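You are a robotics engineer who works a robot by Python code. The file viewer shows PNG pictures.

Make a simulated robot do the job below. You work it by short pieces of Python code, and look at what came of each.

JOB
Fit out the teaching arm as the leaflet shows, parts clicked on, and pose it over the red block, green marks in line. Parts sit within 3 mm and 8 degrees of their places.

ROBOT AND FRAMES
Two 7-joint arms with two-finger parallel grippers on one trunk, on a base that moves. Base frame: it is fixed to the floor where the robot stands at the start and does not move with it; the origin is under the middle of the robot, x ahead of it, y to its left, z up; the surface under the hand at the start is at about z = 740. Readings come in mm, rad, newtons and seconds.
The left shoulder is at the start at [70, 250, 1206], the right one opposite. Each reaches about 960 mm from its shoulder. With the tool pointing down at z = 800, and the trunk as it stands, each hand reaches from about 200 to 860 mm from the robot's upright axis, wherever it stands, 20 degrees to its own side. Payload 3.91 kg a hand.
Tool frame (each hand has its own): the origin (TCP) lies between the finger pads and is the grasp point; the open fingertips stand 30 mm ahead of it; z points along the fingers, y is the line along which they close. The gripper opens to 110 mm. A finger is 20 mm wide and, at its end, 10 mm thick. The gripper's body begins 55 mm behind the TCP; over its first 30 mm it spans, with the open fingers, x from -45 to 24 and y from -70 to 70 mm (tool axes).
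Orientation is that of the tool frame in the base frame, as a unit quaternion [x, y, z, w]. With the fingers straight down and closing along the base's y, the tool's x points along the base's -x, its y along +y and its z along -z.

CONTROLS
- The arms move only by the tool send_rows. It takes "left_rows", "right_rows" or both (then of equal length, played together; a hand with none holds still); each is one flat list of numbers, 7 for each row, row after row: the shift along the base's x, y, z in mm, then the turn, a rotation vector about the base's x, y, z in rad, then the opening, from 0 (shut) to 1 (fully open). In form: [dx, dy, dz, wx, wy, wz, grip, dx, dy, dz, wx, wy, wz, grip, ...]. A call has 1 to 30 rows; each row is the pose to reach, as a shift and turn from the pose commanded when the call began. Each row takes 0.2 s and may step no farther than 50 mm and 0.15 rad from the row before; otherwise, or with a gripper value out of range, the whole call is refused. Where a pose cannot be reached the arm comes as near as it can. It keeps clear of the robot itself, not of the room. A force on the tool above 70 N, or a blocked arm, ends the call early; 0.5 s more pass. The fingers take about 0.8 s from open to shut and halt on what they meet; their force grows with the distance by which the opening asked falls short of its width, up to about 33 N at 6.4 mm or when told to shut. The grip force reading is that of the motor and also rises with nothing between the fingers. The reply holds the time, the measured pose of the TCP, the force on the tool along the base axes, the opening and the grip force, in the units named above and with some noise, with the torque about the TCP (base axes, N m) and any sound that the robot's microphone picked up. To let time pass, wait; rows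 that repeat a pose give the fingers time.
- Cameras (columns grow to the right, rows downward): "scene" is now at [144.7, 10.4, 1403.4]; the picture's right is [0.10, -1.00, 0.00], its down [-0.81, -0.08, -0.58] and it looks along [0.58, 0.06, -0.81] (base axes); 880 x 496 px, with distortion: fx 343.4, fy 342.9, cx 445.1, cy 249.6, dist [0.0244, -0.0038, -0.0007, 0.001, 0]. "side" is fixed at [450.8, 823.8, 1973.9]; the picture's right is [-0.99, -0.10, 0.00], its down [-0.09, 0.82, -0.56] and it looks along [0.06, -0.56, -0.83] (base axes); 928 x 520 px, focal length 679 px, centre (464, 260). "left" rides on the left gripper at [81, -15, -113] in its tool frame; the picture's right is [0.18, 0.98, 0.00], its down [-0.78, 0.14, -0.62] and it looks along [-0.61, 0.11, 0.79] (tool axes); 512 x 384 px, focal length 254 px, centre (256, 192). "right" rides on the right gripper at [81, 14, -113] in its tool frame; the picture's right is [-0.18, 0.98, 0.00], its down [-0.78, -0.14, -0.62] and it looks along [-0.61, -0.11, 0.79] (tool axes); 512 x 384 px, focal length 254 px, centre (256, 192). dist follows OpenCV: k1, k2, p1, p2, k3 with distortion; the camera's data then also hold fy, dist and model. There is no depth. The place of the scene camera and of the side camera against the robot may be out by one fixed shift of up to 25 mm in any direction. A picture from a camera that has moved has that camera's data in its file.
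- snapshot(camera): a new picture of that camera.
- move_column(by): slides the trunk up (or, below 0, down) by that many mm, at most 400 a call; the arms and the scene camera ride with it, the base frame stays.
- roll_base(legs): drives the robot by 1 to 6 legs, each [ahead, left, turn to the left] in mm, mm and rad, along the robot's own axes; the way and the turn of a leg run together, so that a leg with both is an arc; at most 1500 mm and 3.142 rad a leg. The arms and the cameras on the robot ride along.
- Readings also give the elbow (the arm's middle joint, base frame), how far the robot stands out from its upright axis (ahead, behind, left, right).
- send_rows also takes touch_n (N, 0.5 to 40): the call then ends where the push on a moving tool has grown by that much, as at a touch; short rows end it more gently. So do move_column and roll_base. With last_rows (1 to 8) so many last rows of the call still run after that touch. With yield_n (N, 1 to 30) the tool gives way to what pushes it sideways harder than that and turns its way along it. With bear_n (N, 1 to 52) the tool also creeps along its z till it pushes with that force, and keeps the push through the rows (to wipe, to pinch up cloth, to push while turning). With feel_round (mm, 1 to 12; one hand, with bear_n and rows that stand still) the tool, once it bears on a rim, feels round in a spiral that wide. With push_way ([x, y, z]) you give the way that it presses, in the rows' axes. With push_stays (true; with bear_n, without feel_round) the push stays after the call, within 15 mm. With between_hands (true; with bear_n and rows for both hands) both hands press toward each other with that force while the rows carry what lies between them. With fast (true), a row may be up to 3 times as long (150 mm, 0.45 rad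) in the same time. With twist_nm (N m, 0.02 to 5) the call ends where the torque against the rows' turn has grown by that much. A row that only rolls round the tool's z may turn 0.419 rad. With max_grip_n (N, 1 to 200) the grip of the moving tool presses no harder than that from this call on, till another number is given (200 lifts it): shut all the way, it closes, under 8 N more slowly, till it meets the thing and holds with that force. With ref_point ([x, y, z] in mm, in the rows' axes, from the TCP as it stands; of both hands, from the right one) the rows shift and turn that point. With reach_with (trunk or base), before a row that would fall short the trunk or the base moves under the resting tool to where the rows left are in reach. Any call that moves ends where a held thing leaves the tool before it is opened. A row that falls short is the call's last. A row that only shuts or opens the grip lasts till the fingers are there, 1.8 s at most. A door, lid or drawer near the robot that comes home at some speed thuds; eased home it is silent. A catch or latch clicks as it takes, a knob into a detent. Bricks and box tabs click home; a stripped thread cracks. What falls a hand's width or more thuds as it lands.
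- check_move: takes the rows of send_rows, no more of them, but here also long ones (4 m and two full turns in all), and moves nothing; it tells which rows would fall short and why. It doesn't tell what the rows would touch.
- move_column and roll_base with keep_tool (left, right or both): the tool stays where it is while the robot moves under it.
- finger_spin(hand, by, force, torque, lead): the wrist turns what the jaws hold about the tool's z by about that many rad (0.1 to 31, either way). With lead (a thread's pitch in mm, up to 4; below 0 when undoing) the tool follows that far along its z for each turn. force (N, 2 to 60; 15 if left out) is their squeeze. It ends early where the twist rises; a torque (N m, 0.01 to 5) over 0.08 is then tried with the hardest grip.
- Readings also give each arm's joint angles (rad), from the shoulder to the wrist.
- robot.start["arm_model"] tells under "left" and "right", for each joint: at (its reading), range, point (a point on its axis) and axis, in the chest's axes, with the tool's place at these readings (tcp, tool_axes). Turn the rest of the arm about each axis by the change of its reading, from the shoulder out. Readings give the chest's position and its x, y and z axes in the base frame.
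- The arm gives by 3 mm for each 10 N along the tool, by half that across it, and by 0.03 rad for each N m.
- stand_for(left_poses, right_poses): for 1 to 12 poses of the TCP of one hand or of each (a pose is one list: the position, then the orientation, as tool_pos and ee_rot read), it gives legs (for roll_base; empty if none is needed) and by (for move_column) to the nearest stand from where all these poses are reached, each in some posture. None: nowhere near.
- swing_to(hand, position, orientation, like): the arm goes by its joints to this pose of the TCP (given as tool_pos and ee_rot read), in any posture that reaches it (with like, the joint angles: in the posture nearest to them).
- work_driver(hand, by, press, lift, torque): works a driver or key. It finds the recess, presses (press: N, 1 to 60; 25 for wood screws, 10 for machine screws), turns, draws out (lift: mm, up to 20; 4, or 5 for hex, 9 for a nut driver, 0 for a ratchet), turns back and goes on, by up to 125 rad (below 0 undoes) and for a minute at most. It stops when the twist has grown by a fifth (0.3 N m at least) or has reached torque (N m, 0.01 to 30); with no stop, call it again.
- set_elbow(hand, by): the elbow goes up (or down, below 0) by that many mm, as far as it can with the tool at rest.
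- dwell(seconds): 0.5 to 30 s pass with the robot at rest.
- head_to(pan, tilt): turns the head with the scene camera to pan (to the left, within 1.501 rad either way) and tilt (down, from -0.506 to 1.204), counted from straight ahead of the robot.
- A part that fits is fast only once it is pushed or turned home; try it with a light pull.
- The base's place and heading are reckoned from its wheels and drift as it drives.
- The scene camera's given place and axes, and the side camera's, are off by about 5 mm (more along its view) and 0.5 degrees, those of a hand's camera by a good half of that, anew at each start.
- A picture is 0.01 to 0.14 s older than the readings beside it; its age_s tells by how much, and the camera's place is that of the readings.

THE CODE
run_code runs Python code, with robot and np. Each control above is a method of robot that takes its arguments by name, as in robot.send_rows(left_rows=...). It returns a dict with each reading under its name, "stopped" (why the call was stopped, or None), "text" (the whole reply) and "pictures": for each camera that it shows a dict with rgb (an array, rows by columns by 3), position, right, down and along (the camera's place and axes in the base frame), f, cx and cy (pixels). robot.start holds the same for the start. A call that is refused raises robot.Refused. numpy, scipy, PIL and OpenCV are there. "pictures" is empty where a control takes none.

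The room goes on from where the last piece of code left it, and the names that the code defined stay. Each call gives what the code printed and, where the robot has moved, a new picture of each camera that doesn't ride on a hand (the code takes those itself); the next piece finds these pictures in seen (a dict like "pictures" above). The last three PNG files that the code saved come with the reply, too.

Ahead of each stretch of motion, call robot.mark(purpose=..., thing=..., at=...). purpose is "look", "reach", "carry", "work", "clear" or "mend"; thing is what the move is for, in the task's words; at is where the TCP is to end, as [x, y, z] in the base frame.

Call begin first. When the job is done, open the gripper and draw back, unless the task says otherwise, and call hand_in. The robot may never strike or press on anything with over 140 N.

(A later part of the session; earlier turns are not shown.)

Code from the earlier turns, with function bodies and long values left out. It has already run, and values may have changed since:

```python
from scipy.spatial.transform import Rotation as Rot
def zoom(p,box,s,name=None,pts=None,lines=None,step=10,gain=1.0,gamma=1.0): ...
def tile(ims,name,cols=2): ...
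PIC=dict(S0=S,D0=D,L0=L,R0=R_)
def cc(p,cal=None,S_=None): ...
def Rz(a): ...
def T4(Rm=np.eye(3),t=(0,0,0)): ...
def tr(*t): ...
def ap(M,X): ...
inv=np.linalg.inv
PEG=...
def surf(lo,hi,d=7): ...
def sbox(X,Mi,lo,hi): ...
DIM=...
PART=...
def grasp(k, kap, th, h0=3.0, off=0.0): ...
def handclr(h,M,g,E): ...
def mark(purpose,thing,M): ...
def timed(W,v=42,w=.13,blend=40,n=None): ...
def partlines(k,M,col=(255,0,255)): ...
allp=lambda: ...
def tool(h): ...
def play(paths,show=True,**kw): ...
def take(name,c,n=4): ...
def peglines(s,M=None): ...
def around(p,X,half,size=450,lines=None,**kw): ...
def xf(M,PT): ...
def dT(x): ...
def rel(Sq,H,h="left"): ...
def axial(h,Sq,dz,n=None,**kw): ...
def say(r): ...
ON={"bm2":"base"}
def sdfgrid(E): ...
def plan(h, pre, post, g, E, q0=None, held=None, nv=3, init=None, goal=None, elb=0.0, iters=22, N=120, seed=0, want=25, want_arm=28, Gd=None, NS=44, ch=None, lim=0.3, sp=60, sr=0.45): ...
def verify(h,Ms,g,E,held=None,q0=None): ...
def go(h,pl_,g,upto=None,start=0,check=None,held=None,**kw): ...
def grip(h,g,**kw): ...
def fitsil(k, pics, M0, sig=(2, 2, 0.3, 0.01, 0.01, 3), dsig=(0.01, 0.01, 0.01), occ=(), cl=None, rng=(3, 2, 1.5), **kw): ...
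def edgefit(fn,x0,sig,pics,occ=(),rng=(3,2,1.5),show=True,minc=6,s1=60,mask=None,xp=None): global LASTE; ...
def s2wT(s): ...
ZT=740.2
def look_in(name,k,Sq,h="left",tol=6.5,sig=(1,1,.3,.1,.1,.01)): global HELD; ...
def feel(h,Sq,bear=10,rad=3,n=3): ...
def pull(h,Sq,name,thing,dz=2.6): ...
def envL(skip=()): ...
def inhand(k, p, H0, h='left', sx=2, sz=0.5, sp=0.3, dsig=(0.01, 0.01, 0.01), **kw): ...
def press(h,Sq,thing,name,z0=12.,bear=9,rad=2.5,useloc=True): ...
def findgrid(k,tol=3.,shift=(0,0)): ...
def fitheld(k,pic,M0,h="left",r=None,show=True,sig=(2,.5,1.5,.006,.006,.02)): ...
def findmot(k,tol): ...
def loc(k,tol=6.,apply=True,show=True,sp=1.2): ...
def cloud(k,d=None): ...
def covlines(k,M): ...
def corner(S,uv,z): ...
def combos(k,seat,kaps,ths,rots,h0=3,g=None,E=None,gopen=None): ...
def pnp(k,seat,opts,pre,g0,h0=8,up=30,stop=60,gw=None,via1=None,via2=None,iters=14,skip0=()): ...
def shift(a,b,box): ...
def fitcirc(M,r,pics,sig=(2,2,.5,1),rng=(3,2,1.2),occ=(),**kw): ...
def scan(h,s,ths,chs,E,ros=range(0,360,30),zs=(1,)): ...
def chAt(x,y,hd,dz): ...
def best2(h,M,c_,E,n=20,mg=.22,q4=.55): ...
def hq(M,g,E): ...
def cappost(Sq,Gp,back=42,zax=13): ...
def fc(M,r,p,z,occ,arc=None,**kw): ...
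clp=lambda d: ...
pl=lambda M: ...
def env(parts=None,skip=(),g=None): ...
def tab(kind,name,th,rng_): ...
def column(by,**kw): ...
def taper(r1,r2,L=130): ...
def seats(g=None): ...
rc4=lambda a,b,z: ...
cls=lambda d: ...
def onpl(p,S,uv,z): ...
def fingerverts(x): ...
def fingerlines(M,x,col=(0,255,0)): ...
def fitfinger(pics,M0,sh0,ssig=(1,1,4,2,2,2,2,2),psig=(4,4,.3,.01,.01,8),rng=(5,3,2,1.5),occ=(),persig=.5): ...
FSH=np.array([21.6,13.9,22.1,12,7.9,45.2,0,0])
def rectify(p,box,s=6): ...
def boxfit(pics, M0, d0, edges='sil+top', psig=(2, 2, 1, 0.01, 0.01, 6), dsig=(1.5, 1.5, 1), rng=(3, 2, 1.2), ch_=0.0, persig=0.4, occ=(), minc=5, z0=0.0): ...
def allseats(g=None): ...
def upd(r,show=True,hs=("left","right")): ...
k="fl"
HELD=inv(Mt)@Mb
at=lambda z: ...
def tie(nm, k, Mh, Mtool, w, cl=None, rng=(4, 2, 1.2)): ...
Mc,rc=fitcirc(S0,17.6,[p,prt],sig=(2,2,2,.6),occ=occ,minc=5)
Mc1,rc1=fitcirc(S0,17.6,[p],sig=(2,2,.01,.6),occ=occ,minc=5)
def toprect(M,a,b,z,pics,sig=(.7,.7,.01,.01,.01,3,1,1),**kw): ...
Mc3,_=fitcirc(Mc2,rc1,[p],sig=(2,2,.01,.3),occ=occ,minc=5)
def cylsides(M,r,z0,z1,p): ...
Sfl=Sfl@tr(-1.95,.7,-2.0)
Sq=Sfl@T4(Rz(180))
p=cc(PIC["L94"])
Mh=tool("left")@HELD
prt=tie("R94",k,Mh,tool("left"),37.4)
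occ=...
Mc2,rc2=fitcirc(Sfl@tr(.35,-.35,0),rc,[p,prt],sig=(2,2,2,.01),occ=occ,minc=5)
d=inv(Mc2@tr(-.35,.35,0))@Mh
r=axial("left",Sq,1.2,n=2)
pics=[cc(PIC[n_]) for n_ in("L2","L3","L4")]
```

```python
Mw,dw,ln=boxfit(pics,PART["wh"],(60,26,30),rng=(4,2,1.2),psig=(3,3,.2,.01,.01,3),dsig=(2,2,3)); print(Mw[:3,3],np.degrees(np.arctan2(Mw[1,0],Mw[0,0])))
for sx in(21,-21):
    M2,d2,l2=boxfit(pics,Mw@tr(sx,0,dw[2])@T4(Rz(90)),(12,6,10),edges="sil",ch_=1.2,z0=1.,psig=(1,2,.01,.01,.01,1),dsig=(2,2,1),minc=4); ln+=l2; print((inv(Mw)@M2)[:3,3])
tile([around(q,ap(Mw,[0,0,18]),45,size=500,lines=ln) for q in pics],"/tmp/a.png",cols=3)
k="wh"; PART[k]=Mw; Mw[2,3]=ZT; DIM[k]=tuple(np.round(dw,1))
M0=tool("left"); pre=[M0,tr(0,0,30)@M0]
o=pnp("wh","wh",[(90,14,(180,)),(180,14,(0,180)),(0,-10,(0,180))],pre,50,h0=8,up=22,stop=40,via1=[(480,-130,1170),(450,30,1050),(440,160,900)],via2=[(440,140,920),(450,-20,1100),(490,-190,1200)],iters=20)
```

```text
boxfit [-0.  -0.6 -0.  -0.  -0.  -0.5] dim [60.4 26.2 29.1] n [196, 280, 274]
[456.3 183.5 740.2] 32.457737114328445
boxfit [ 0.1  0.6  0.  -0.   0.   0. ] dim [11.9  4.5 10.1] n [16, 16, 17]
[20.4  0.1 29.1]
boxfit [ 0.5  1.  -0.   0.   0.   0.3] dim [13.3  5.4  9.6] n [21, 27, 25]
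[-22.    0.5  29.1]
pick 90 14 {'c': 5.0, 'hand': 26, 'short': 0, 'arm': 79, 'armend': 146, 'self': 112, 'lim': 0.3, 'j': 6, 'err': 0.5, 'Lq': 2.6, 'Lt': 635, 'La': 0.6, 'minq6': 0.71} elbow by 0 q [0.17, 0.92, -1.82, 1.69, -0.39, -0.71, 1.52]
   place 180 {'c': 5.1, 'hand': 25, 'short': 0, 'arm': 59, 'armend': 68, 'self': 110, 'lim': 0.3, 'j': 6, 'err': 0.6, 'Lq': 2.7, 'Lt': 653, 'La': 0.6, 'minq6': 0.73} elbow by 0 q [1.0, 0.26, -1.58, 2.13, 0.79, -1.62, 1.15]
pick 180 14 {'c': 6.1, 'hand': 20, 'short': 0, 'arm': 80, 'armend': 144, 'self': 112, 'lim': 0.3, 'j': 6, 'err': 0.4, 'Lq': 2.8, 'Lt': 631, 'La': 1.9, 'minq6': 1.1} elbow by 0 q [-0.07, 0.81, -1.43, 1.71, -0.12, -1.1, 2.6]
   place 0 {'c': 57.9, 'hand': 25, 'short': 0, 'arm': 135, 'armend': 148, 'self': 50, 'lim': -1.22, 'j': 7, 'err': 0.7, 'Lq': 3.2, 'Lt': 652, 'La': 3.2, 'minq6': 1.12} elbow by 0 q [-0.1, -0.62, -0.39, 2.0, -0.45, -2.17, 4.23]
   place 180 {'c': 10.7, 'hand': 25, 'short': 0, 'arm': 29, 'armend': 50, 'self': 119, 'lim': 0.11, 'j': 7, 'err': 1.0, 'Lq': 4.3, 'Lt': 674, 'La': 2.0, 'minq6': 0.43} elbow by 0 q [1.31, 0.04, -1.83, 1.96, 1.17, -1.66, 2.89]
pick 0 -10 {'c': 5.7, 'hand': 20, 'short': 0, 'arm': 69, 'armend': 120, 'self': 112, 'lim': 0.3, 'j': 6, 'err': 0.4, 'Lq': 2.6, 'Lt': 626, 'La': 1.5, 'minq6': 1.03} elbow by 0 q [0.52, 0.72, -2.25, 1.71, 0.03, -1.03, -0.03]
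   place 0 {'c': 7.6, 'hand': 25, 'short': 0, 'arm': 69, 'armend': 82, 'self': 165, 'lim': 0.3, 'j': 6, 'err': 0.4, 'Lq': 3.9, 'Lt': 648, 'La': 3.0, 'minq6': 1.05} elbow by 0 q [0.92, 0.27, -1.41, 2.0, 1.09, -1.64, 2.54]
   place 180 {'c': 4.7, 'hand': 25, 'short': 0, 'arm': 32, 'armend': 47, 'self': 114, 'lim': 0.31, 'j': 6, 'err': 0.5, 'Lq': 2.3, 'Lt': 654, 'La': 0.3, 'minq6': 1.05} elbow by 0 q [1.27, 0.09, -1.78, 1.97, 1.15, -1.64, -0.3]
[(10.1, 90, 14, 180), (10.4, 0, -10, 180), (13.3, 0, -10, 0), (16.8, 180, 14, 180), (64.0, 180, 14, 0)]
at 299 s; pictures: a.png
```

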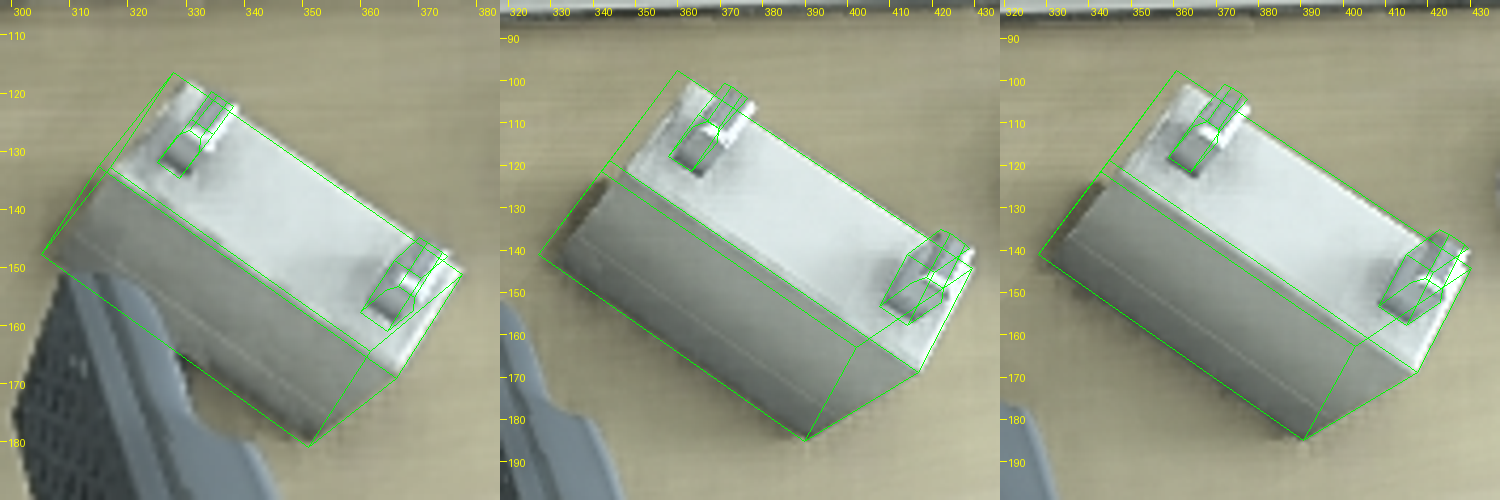

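```python
DIM[k]=(58.5,26,30); PART[k]=Mw@tr(-.9,0,0); _,kap,th,ro,pa,pb=o[0]; Gp=grasp(k,kap,th,h0=8); Mp=PART[k]@Gp
verify("left",pa["Ms"][3:-2],74,envL(),q0=pa["Q"][2]); print(handclr("left",Mp,74,envL(skip=(k,))))
mark("clear","red flange",pre[1]); grip("left",48)
mark("reach","white gripper body",Mp)
r=go("left",pa,(48,74),v=42)
take("L97","left"); p=cc(PIC["L97"]); take("R97","right")
Ma,d,ln=boxfit([p],PART[k],DIM[k],rng=(4,2,1.2),psig=(3,3,.2,.01,.01,2),dsig=(1.5,.7,.7),persig=.01); print(Ma[:3,3],PART[k][:3,3])
tile([zoom(p,(0,0,512,384),1.3,step=50,lines=allp(),gain=1.2),around(p,ap(Ma,[0,0,18]),42,size=600,lines=ln,gain=1.1)],"/tmp/a.png")
```

```text
verify n 44 fing (22.2, 'wh', 43) body (63.1, 'fl', 15) held None arm 79 3 miss 0.2 q [0.2, 1.0, -1.84, 1.84, -0.37, -0.77, 1.47]
((27.5, 'leaf'), (64.2, 'leaf'))
grip left 48.2 0.0 F [0.3, -0.3, -0.3] T [0.03, 0.02, -0.02] None None
t 305.0 stop None {} pos [453.6 188.7 822.3] err [1.475, 0.002] F [-0.3, 0.1, 0.6] w 73.7 
  q [0.19, 1.0, -1.83, 1.85, -0.37, -0.78, 1.47] pred [0.2, 1.0, -1.84, 1.84, -0.37, -0.77, 1.47]
boxfit [ 0.2  0.4 -0.  -0.  -0.   0. ] dim [57.7 26.  29. ] n [306]
[455.5 183.4 740.2] [455.5 183.  740.2]
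at 305 s; pictures: scene, side, a.png
```

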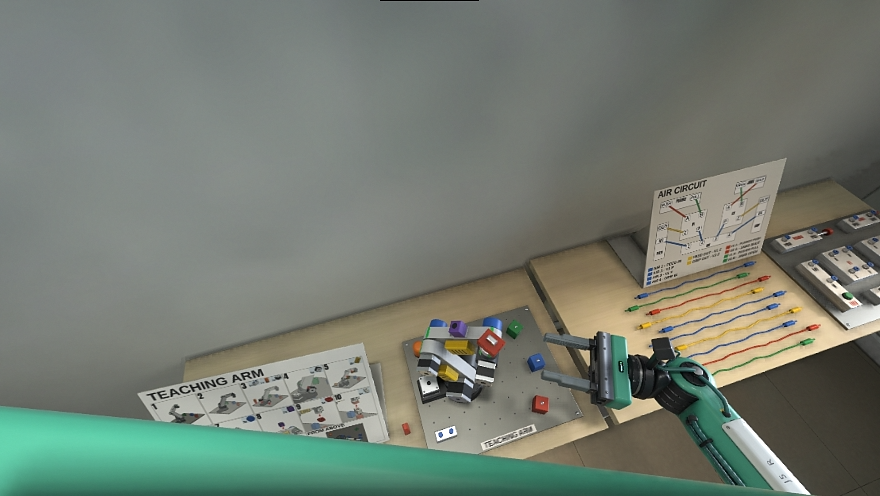

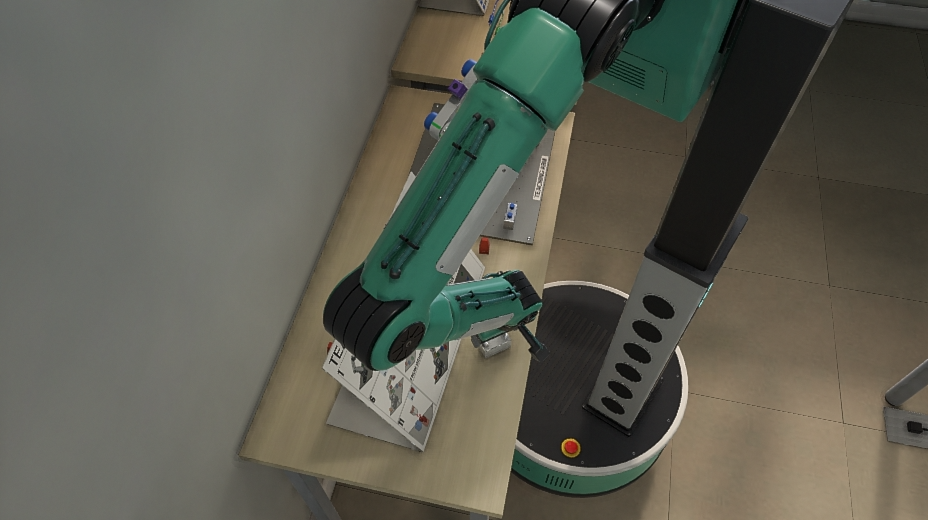

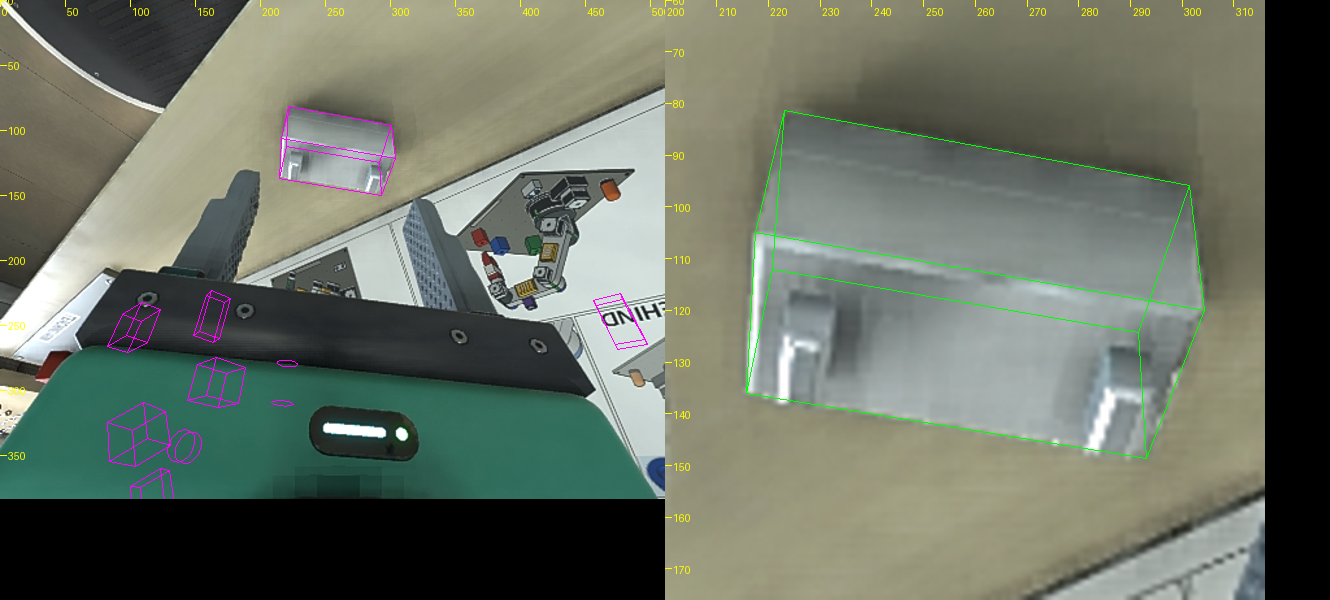

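```python
PART[k]=Ma; DIM[k]=(57.7,25.9,30.0); Mp=Ma@Gp
mark("reach","white gripper body",Mp)
r=play({"left":(timed([tool("left"),Mp],v=18,n=4),74)},show=False); say(r); print(tool("left")[:3,3]-Mp[:3,3],r["left_wrist_force"])
r=grip("left",0)
take("L98","left"); p=cc(PIC["L98"]); Mt=tool("left"); H0=inv(Mt)@Ma; print(H0[:3,3]); H0[1,3]=.15
Mb,d,ln=boxfit([p],Mt@H0,DIM[k],edges="sil",ch_=1.0,rng=(3,2,1.2),psig=(.4,2,.6,.2,.1,.15),dsig=(.2,.2,.2),persig=.01); HELD=inv(Mt)@Mb; print(HELD[:3,3],H0[:3,3],inv(Gp)[:3,3],np.degrees(Rot.from_matrix((Gp@HELD)[:3,:3]).as_rotvec()))
around(p,ap(Mb,[0,0,18]),42,size=700,lines=ln,gain=1.3,name="/tmp/a.png")
Sq=allseats()["wh"]@T4(Rz(180)); at=lambda z:Sq@tr(0,0,z)@inv(HELD); E=envL(skip=(k,)); Gd=sdfgrid(E); hp=ap(HELD,surf((-29,-13,0),(29,13,40),5)); res=[]
for sd in(0,1):
    b=plan("left",[Mt,tr(0,0,25)@Mt],[at(40),at(1)],58,E,Gd=Gd,held=hp,iters=26,seed=sd,want=32,want_arm=45,init=dict(via=[(440,140,920),(450,-20,1100),(490,-190,1200)])); n=len(b["Ms"])-b["npost"]; verify("left",b["Ms"][3:n],58,E,hp,q0=b["Q"][2]); res.append(b)
p2=min(res,key=lambda a:a["c"])
```

```text
t 306.0 heard None stop 
[ 0.2 -1.4 -0.3] [0.0, 0.2, 0.7]
grip left 57.2 33.1 F [0.4, 0.2, 0.6] T [-0.04, 0.04, -0.01] None None
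[ 6.7  0.7 39.1]
boxfit [ 0.  -0.6 -0.2 -0.  -0.  -0.1] dim [57.7 25.8 29.9] n [201]
[ 6.1  0.2 39.5] [ 6.7  0.1 39.1] [ 5.2  0.  39.4] [ 0.1  0.  -0.1]
{'c': 5.1, 'hand': 25, 'short': 0, 'arm': 56, 'armend': 67, 'self': 111, 'lim': 0.3, 'j': 4, 'err': 0.6, 'Lq': 2.7, 'Lt': 659, 'La': 0.6, 'minq6': 0.74} elbow by 0 q [1.01, 0.26, -1.59, 2.12, 0.8, -1.61, 1.16]
verify n 44 fing (33.0, 'table', 0) body (69.6, 'fl', 26) held (24.8, 'table', 0) arm 56 39 miss 0.2 q [1.06, 0.24, -1.53, 2.16, 0.88, -1.68, 1.18]
{'c': 5.1, 'hand': 25, 'short': 0, 'arm': 58, 'armend': 67, 'self': 107, 'lim': 0.3, 'j': 4, 'err': 0.7, 'Lq': 2.7, 'Lt': 659, 'La': 0.6, 'minq6': 0.74} elbow by 0 q [1.01, 0.26, -1.59, 2.12, 0.8, -1.61, 1.16]
verify n 44 fing (33.0, 'table', 0) body (67.2, 'fl', 27) held (24.8, 'table', 0) arm 57 40 miss 0.2 q [1.06, 0.24, -1.53, 2.16, 0.87, -1.68, 1.18]
at 307 s; pictures: scene, side, a.png
```

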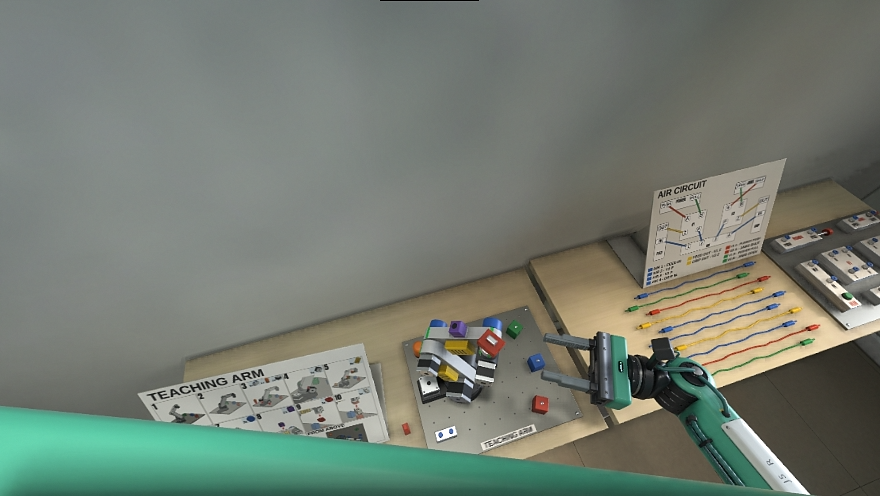

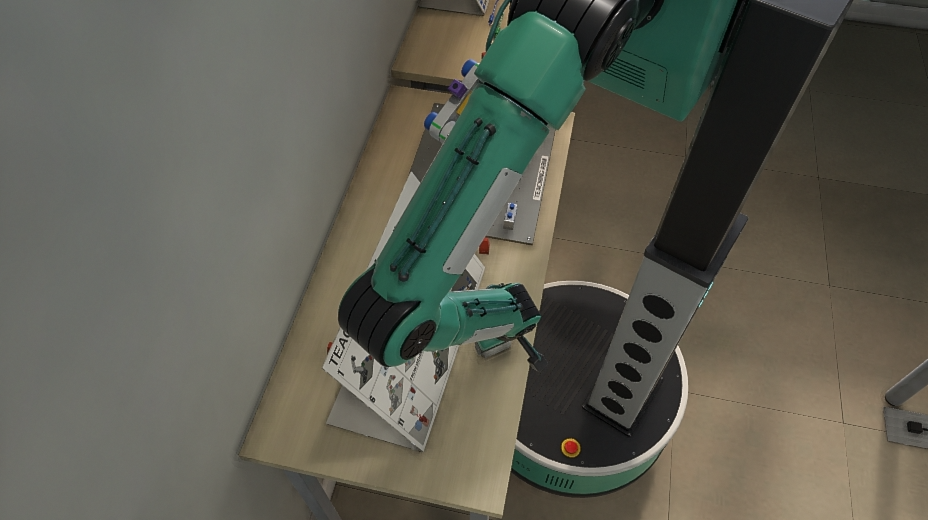

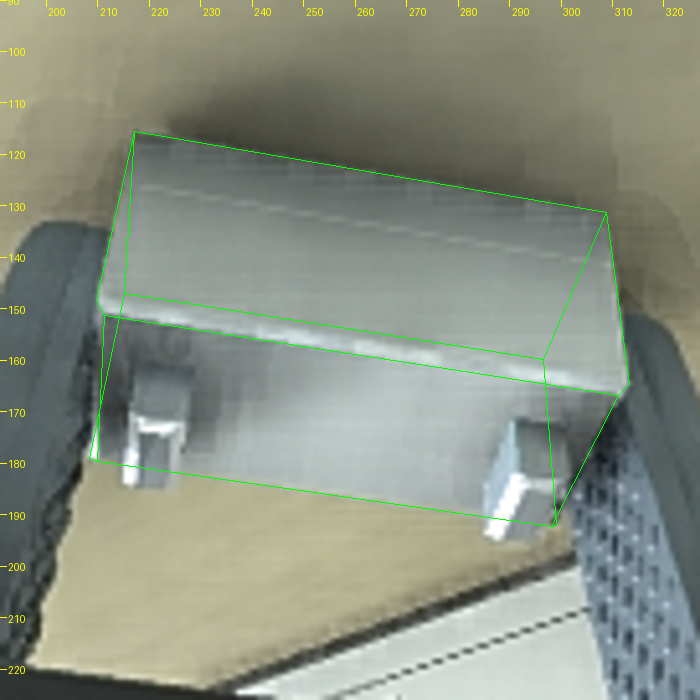

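```python
mark("carry","white gripper body",at(1))
r=go("left",p2,0,v=42)
take("L99","left"); p=cc(PIC["L99"]); take("R99","right"); pr=cc(PIC["R99"])
Mh=tool("left")@HELD; prt=tie("R99",k,Mh,tool("left"),57.7)
def stackfit(p,prt,Mh,kh,kb,Mb0,ch_=0.,psig=(2,2,2,.01,.01,1.5),rng=(4,2,1.2),extra=()):
    dh=np.array(DIM[kh]); Mi=inv(Mh); occ=[lambda Y:sbox(Y,Mi,(-dh[0]/2-.7,-dh[1]/2-.7,-.5),(dh[0]/2+.7,dh[1]/2+.7,dh[2]+1))]+list(extra)
    return boxfit([p,prt],Mb0,DIM[kb],edges="sil",ch_=ch_,psig=psig,dsig=(.1,.1,.1),persig=.01,occ=occ,rng=rng)
Mfl,d,ln=stackfit(p,prt,Mh,"wh","fl",PART["fl"]); print((inv(PART["fl"])@Mfl)[:3,3])
Swh=Mfl@tr(0,0,14)
tile([around(prt,ap(Swh,[0,0,20]),55,size=700,lines=ln+partlines(k,Mh,(255,0,255))),around(p,ap(Swh,[0,0,0]),36,size=700,gain=1.4,lines=ln+peglines("wh",Swh)[1:])],"/tmp/b.png")
```

```text
t 312.0 stop None {} pos [ 502.8 -242.6 1188.3] err [0.831, 0.004] F [0.4, -0.4, -0.3] w 57.2 
  q [1.05, 0.24, -1.53, 2.18, 0.87, -1.7, 1.19] pred [1.06, 0.24, -1.53, 2.16, 0.88, -1.68, 1.18]
edge [2.4, 2.08, -1.57, -0.0, 0.0, -0.0, 0.0, 0.0, -0.0] +- [1.06, 0.72, 0.22, 0.01, 0.01, 0.01, 0.01, 0.01, 0.01] n [89] med 0.13
tie [-0.4  0.1 -1.1]
boxfit [ 1.7 -0.1  1.6  0.  -0.   0.6] dim [37.3 31.5 14. ] n [116, 100]
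[ 1.7 -0.1  1.6]
at 312 s; pictures: scene, side, b.png
```

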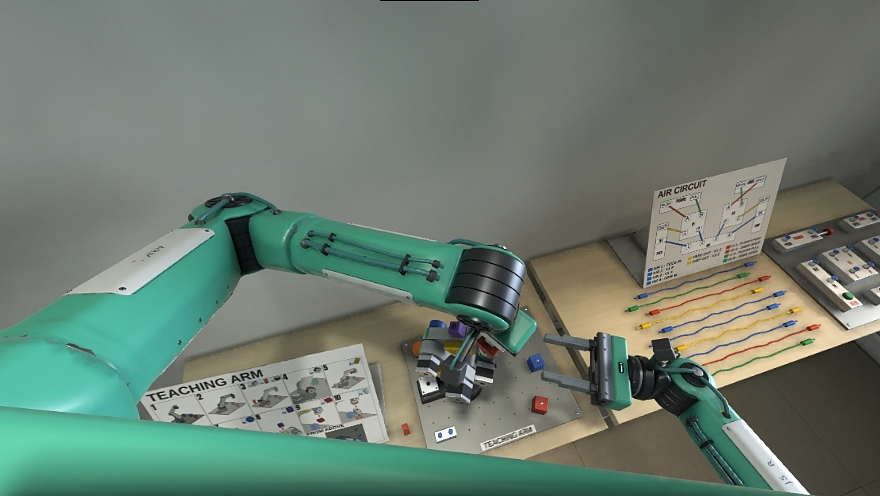

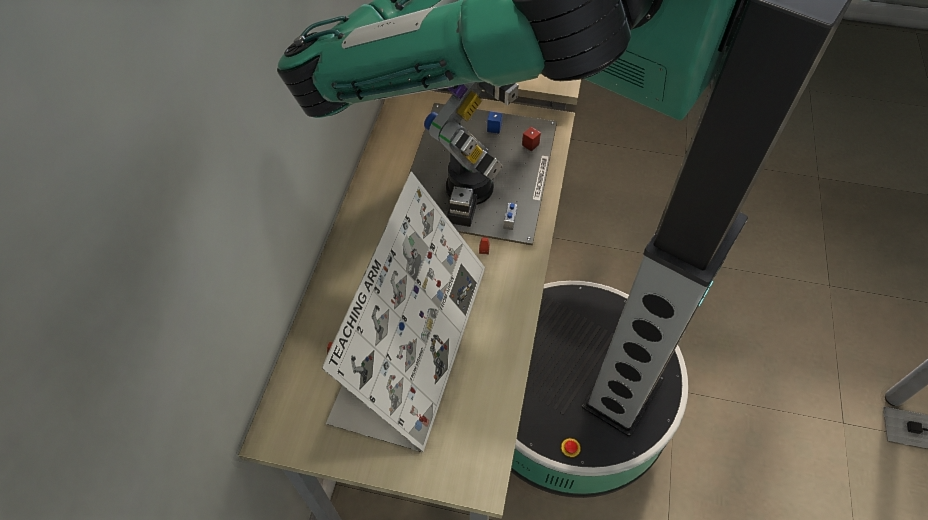

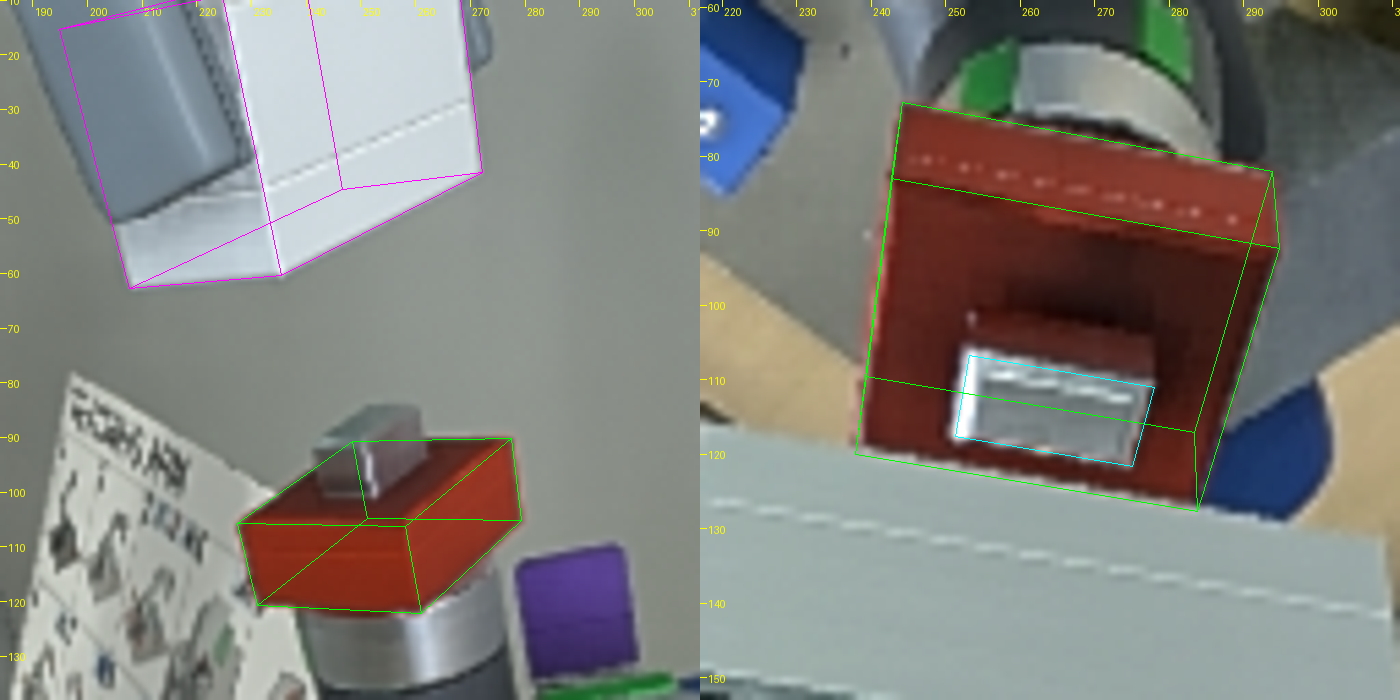

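```python
Sq=Swh@tr(-.15,0,0)
mark("carry","white gripper body",at(1))
r=play({"left":(timed([tool("left"),at(15.5)],v=12,n=4),None)},show=False); say(r)
take("L100","left"); p=cc(PIC["L100"]); rel(Sq,HELD); take("R100","right")
Mh=tool("left")@HELD; prt=tie("R100",k,Mh,tool("left"),57.7)
Mfl2,d,ln=stackfit(p,prt,Mh,"wh","fl",Mfl,psig=(2,2,2,.01,.01,.2),rng=(3,2,1.2)); Sq=Mfl2@tr(-.15,0,14); d=rel(Sq,HELD)
tile([around(prt,ap(Swh,[0,0,12]),45,size=600,lines=ln+partlines(k,Mh,(255,0,255))),around(p,ap(Swh,[0,0,0]),40,size=600,gain=1.4,lines=ln+partlines(k,Mh,(255,0,255)))],"/tmp/a.png")
if np.hypot(d[0,3],d[1,3])<2.2:
    r=press("left",Sq,"white gripper body","L101",z0=11.8,bear=5,useloc=False); take("R101","right"); print("arm in right cam",shift("R100","R101",(240,125,320,180)))
    tile([zoom(cc(PIC[n_]),(190,20,340,170),4) for n_ in("R100","R101")],"/tmp/b.png",cols=2)
```

```text
t 313.4 heard None stop 
  in seat [ 0.7  0.4 15.5] [-0.1 -0.1  0. ] F [-0.2  0.6 -1. ] T [0.03, 0.03, 0.01]
edge [2.77, 2.15, -1.07, -0.0, 0.0, 0.0, -0.0, -0.0, -0.0] +- [1.03, 0.64, 0.3, 0.01, 0.01, 0.01, 0.01, 0.01, 0.01] n [79] med 0.17
tie [-0.3  0.1 -0.2]
boxfit [-1.1 -0.7 -0.5 -0.  -0.   0. ] dim [37.4 31.5 14. ] n [85, 98]
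  in seat [ 1.8  1.1 16. ] [-0.1 -0.1  0. ] F [-0.2  0.6 -1. ] T [0.03, 0.03, 0.01]
   >>> HEARD snap at 316.8
{'left_mean force': [0.09, 0.34, 0.66], 'right_mean force': [-0.04, -0.13, 0.08], 'the left tool went since the first touch': [0.3, 0.0, -0.8], 'heard': 'snap', 'stopped in row 2 (left hand)': 'it sank and bears again, or is held from two sides; the commanded pose is now the measured one'} 316.8 stopped in row 2 (left hand): it sank and bears again, or is held from two sides; the commanded pose is now the measured one
  in seat [0.8 0.2 1.8] [ 0.3 -0.   0. ] F [-0.5  0.4 -0.1] T [-0.0, -0.01, 0.01]
arm in right cam [-0.1 -0. ]
at 317 s; pictures: scene, side, a.png, b.png
```

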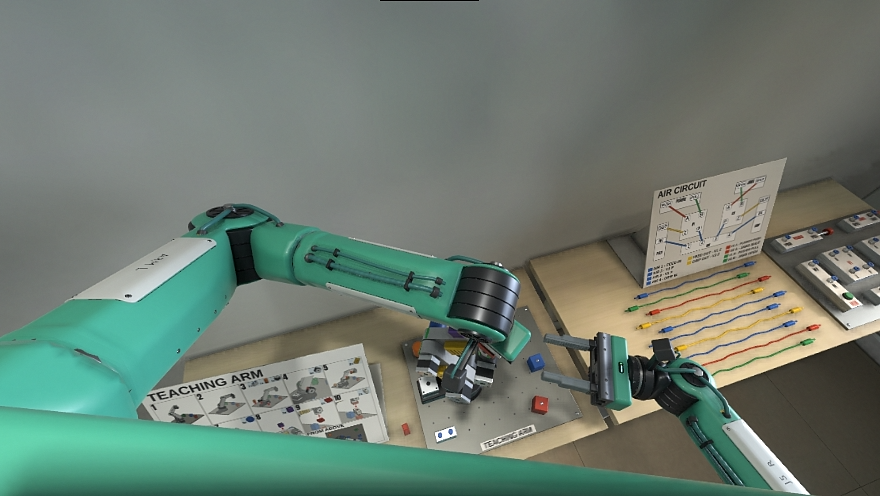

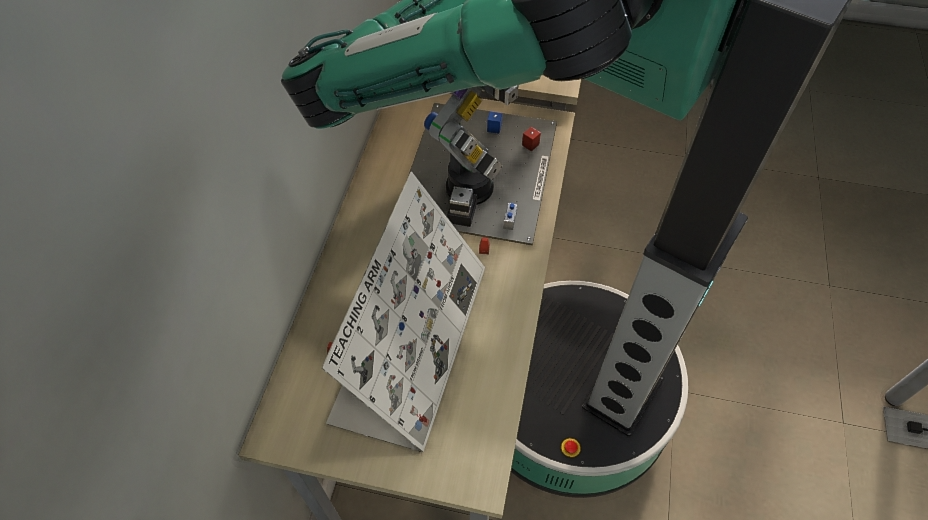

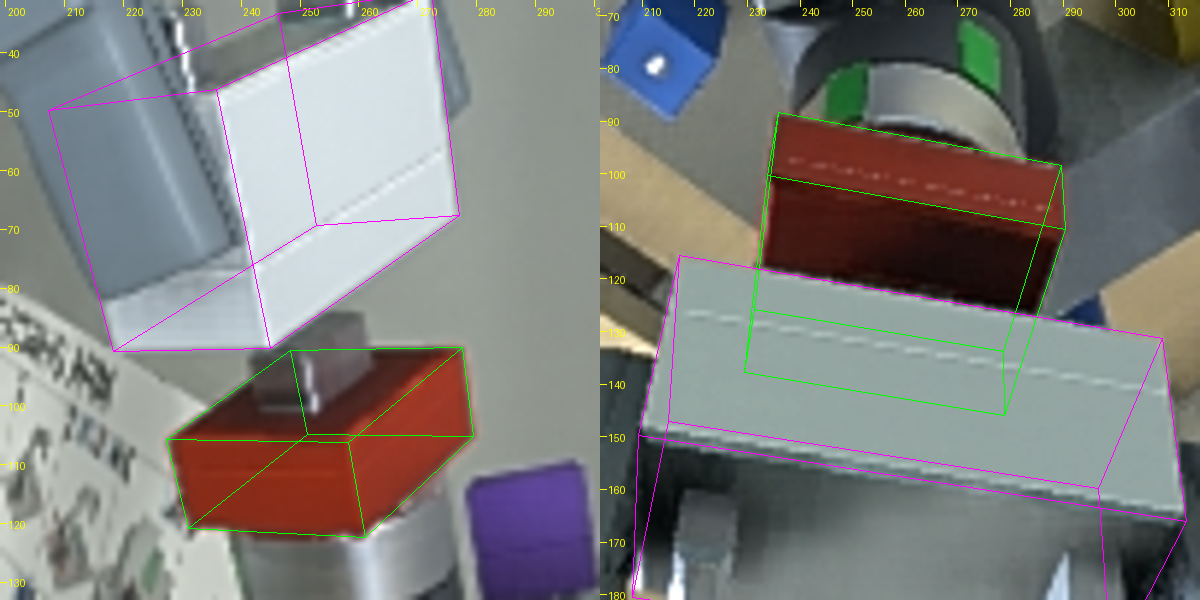

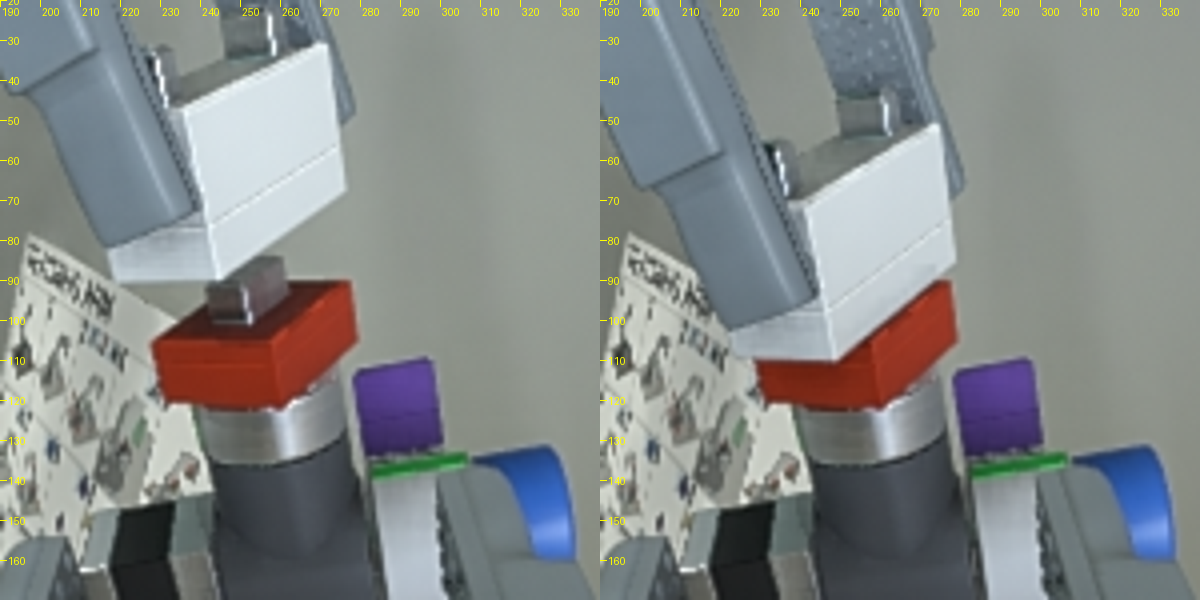

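```python
mark("work","white gripper body",tool("left")); r=axial("left",Sq,1.2,n=2); say(r); rel(Sq,HELD); take("R102","right"); take("L102","left"); print("white shift",shift("R101","R102",(248,50,282,108)),"arm",shift("R101","R102",(240,128,320,180)))
Sprev=Sq.copy(); q=cc(PIC["L98"]); Mw=s2wT(1)@PIC["L98"]["T"]["left"]@HELD; ln=[]
for nm,uv,z in(("L base near-left",(217.0,161.0),30),("L base near-right",(228.5,162.7),30),("L top far-left",(215,184),39),("L top far-right",(225.5,185),39),("R base near-left",(291,171.3),30),("R base near-right",(301.3,172.8),30),("R top far-left",(285,194.3),39)): print(nm,onpl(q,Mw,uv,z))
pe={}
for sx in(21,-21):
    M2,d2,l2=boxfit([q,cc(PIC["L97"])][:1],Mw@tr(sx,0,30)@T4(Rz(90)),(12,6.2,10),edges="sil",ch_=1.2,z0=.5,psig=(.5,2,.01,.01,.01,.3),dsig=(1,1,.3),minc=4,persig=.01); ln+=l2; pe[sx]=(inv(Mw)@M2)[:3,3]; print(pe[sx])
around(q,ap(Mw,[0,0,32]),36,size=900,lines=ln,gain=1.3,name="/tmp/a.png")
```

```text
t 317.3 heard None stop 
  in seat [0.8 0.2 2.4] [ 0.3 -0.   0. ] F [ 0.6 -0.4 -3.2] T [-0.02, -0.01, -0.03]
white shift [0.1 0. ] arm [ 0.1 -0. ]
L base near-left [-24.4   5.3  30. ]
L base near-right [-18.    5.3  30. ]
L top far-left [-23.8  -4.1  39. ]
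L top far-right [-17.9  -3.6  39. ]
R base near-left [17.9  6.  30. ]
R base near-right [24.   6.1 30. ]
R top far-left [17.  -4.4 39. ]
boxfit [-0.1  0.1  0.   0.   0.   0. ] dim [11.7  6.  10. ] n [32]
[20.9 -0.1 30. ]
boxfit [ 0.   0.6 -0.   0.   0.  -0. ] dim [12.   4.7 10. ] n [29]
[-21.6   0.   30. ]
at 317 s; pictures: scene, side, a.png
```

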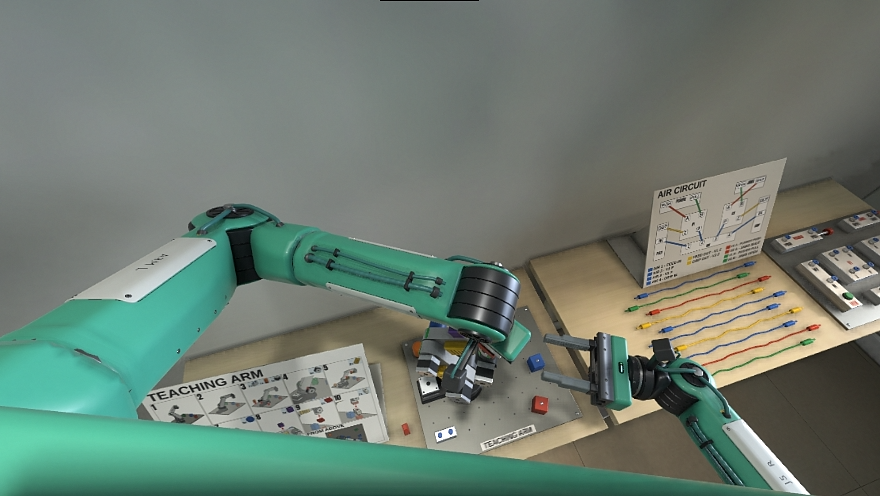

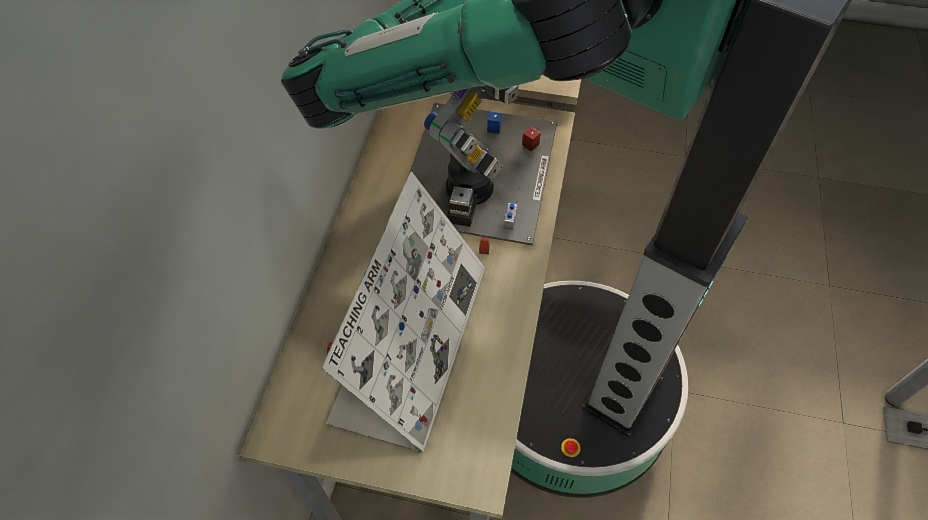

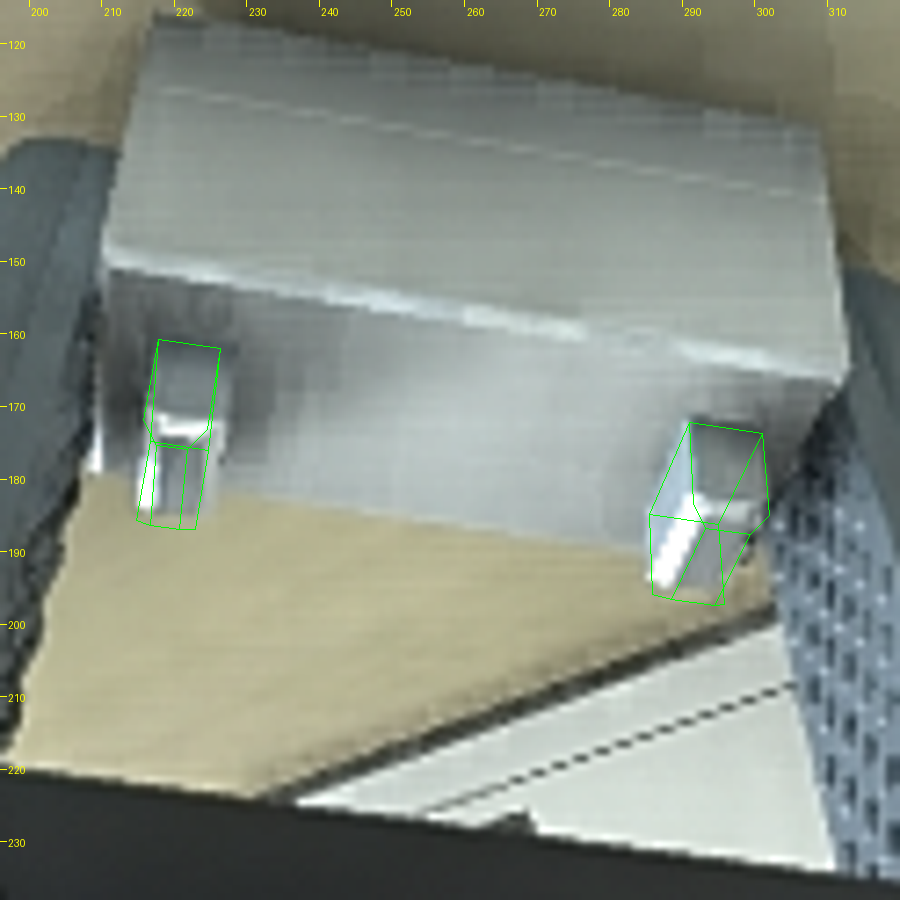

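```python
PART[k]=allseats()["wh"]@tr(0,0,.5)@T4(Rz(180)); ON[k]="wh"; PEG["fa"]=PEG["fb"]=(11.7,6.2)
_cloud0=cloud
def cloud(k,d=None):
    if k in("f1","f2"): d=np.array(DIM[k] if d is None else d); return fingerverts(np.r_[d[0],d[1],22.1,12,7.9,d[2],0,0])
    return _cloud0(k,d)
_env1=env
def env(parts=None,skip=(),g=None):
    E=_env1(parts,skip,g)
    if "wh" in E:
        for s in("fa","fb"): E["peg_"+s]=lambda X,Mi=inv(allseats(g)[s]):sbox(X,Mi,(-6,-3.2,-1),(6,3.2,10))
    return E
M0=tool("left"); pre=[M0,tr(0,0,36)@M0]
o=pnp("f1","fb",[(180,14,(0,)),(180,4,(0,)),(0,-12,(0,180))],pre,68,h0=5,up=12,stop=35,via1=[(470,-160,1190),(440,-80,1050),(470,-50,900)],via2=[(470,-50,900),(450,-110,1100),(500,-210,1230)],iters=22)
```

```text
pick 180 14 {'c': 4.7, 'hand': 8, 'short': 0, 'arm': 57, 'armend': 95, 'self': 106, 'lim': 0.3, 'j': 4, 'err': 0.6, 'Lq': 2.2, 'Lt': 511, 'La': 1.3, 'minq6': 1.2} elbow by 0 q [0.35, 0.45, -1.7, 1.54, 0.1, -1.2, 2.13]
   place 0 {'c': 4.9, 'hand': 23, 'short': 0, 'arm': 41, 'armend': 49, 'self': 98, 'lim': 0.3, 'j': 4, 'err': 0.8, 'Lq': 2.2, 'Lt': 538, 'La': 1.4, 'minq6': 1.23} elbow by 0 q [1.09, 0.3, -1.57, 2.17, 0.88, -1.61, 1.16]
pick 180 4 {'c': 4.6, 'hand': 8, 'short': 0, 'arm': 57, 'armend': 65, 'self': 102, 'lim': 0.3, 'j': 4, 'err': 0.7, 'Lq': 2.0, 'Lt': 513, 'La': 1.3, 'minq6': 1.1} elbow by 0 q [0.35, 0.48, -1.62, 1.54, 0.3, -1.1, 1.97]
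   place 0 {'c': 4.8, 'hand': 24, 'short': 0, 'arm': 38, 'armend': 44, 'self': 117, 'lim': 0.31, 'j': 6, 'err': 0.5, 'Lq': 2.2, 'Lt': 540, 'La': 1.3, 'minq6': 1.13} elbow by 0 q [1.13, 0.26, -1.56, 2.07, 1.09, -1.64, 1.13]
pick 0 -12 {'c': 5.9, 'hand': 8, 'short': 0, 'arm': 47, 'armend': 64, 'self': 111, 'lim': 0.3, 'j': 3, 'err': 0.5, 'Lq': 3.0, 'Lt': 527, 'La': 2.2, 'minq6': 1.07} elbow by 0 q [0.74, 0.3, -2.27, 1.54, 0.35, -1.07, -0.59]
   place 0 {'c': 6.2, 'hand': 24, 'short': 0, 'arm': 28, 'armend': 34, 'self': 76, 'lim': 0.3, 'j': 6, 'err': 0.6, 'Lq': 3.4, 'Lt': 590, 'La': 2.0, 'minq6': 1.1} elbow by 0 q [1.2, 0.29, -1.66, 2.15, 0.97, -1.53, -1.93]
   place 180 {'c': 6.0, 'hand': 24, 'short': 0, 'arm': 30, 'armend': 37, 'self': 134, 'lim': 0.3, 'j': 3, 'err': 0.5, 'Lq': 3.1, 'Lt': 547, 'La': 2.2, 'minq6': 1.1} elbow by 0 q [1.25, 0.18, -1.63, 1.89, 1.42, -1.66, 1.07]
[(9.4, 180, 4, 0), (9.6, 180, 14, 0), (11.9, 0, -12, 180), (12.1, 0, -12, 0)]
at 317 s; pictures: none, as the robot has not moved
```

```python
k="f1"; _,kap,th,ro,pa,pb=o[1]; Gp=grasp(k,kap,th,h0=5); Mp=PART[k]@Gp; E=envL(skip=(k,)); Gd=sdfgrid(E)
pa=plan("left",pre,[tr(0,0,50)@Mp,Mp],60,E,Gd=Gd,iters=26,want=28,want_arm=45,init=dict(via=[(470,-160,1190),(440,-80,1050),(470,-50,900)]))
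verify("left",pa["Ms"][3:30],68,envL(),q0=pa["Q"][2]); verify("left",pa["Ms"][28:-3],30,envL(),q0=pa["Q"][27]); print(handclr("left",Mp,28,E))
mark("clear","white gripper body",pre[1]); grip("left",68)
mark("reach","red finger",Mp)
r=go("left",pa,(68,28),v=42)
take("L103","left"); loc("L103"); p=cc(PIC["L103"]); take("R103","right")
Ma,d=fitsil(k,[p],PART[k],sig=(3,3,.3,.01,.01,2),rng=(4,2,1.5)); print(Ma[:3,3],PART[k][:3,3])
tile([zoom(p,(0,0,512,384),1.3,step=50,lines=allp(),gain=1.2),around(p,ap(Ma,[0,0,22]),32,size=500,lines=fingerlines(Ma,FSH),gain=1.3)],"/tmp/a.png")
```

```text
{'c': 4.7, 'hand': 9, 'short': 0, 'arm': 57, 'armend': 95, 'self': 85, 'lim': 0.3, 'j': 6, 'err': 0.6, 'Lq': 2.1, 'Lt': 522, 'La': 1.3, 'minq6': 1.2} elbow by 0 q [0.35, 0.45, -1.7, 1.54, 0.1, -1.2, 2.13]
verify n 27 fing (11.4, 'peg_fa', 0) body (27.4, 'sm2', 25) held None arm 57 2 miss 0.2 q [0.58, 0.45, -1.71, 2.01, 0.4, -1.51, 1.78]
verify n 18 fing (17.8, 'f1', 17) body (27.4, 'sm2', 0) held None arm 88 1 miss 0.1 q [0.39, 0.51, -1.69, 1.74, 0.13, -1.33, 2.12]
((12.5, 'leaf'), (32.4, 'leaf'))
grip left 68.5 0.1 F [0.6, -0.1, 0.2] T [-0.02, 0.01, -0.03] None None
t 322.0 stop None {} pos [492.5 -47.9 827.1] err [0.62, 0.004] F [0.8, -0.2, 0.1] w 28.4 
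  q [0.38, 0.5, -1.7, 1.72, 0.12, -1.33, 2.13] pred [0.38, 0.5, -1.7, 1.72, 0.12, -1.32, 2.12]
loc L103 n 5 dx [-0.  -1.4 -1.6] dr [ 1.3 -0.1 -0.5] rms 0.05
edge [0.12, -1.48, -0.01, 0.0, 0.0, 0.09, 0.0, -0.0, 0.0] +- [0.27, 0.09, 0.29, 0.01, 0.01, 0.64, 0.01, 0.01, 0.01] n [110] med 0.18
[496.2 -49.6 740.2] [496.1 -48.1 740.2]
at 322 s; pictures: scene, side, a.png
```

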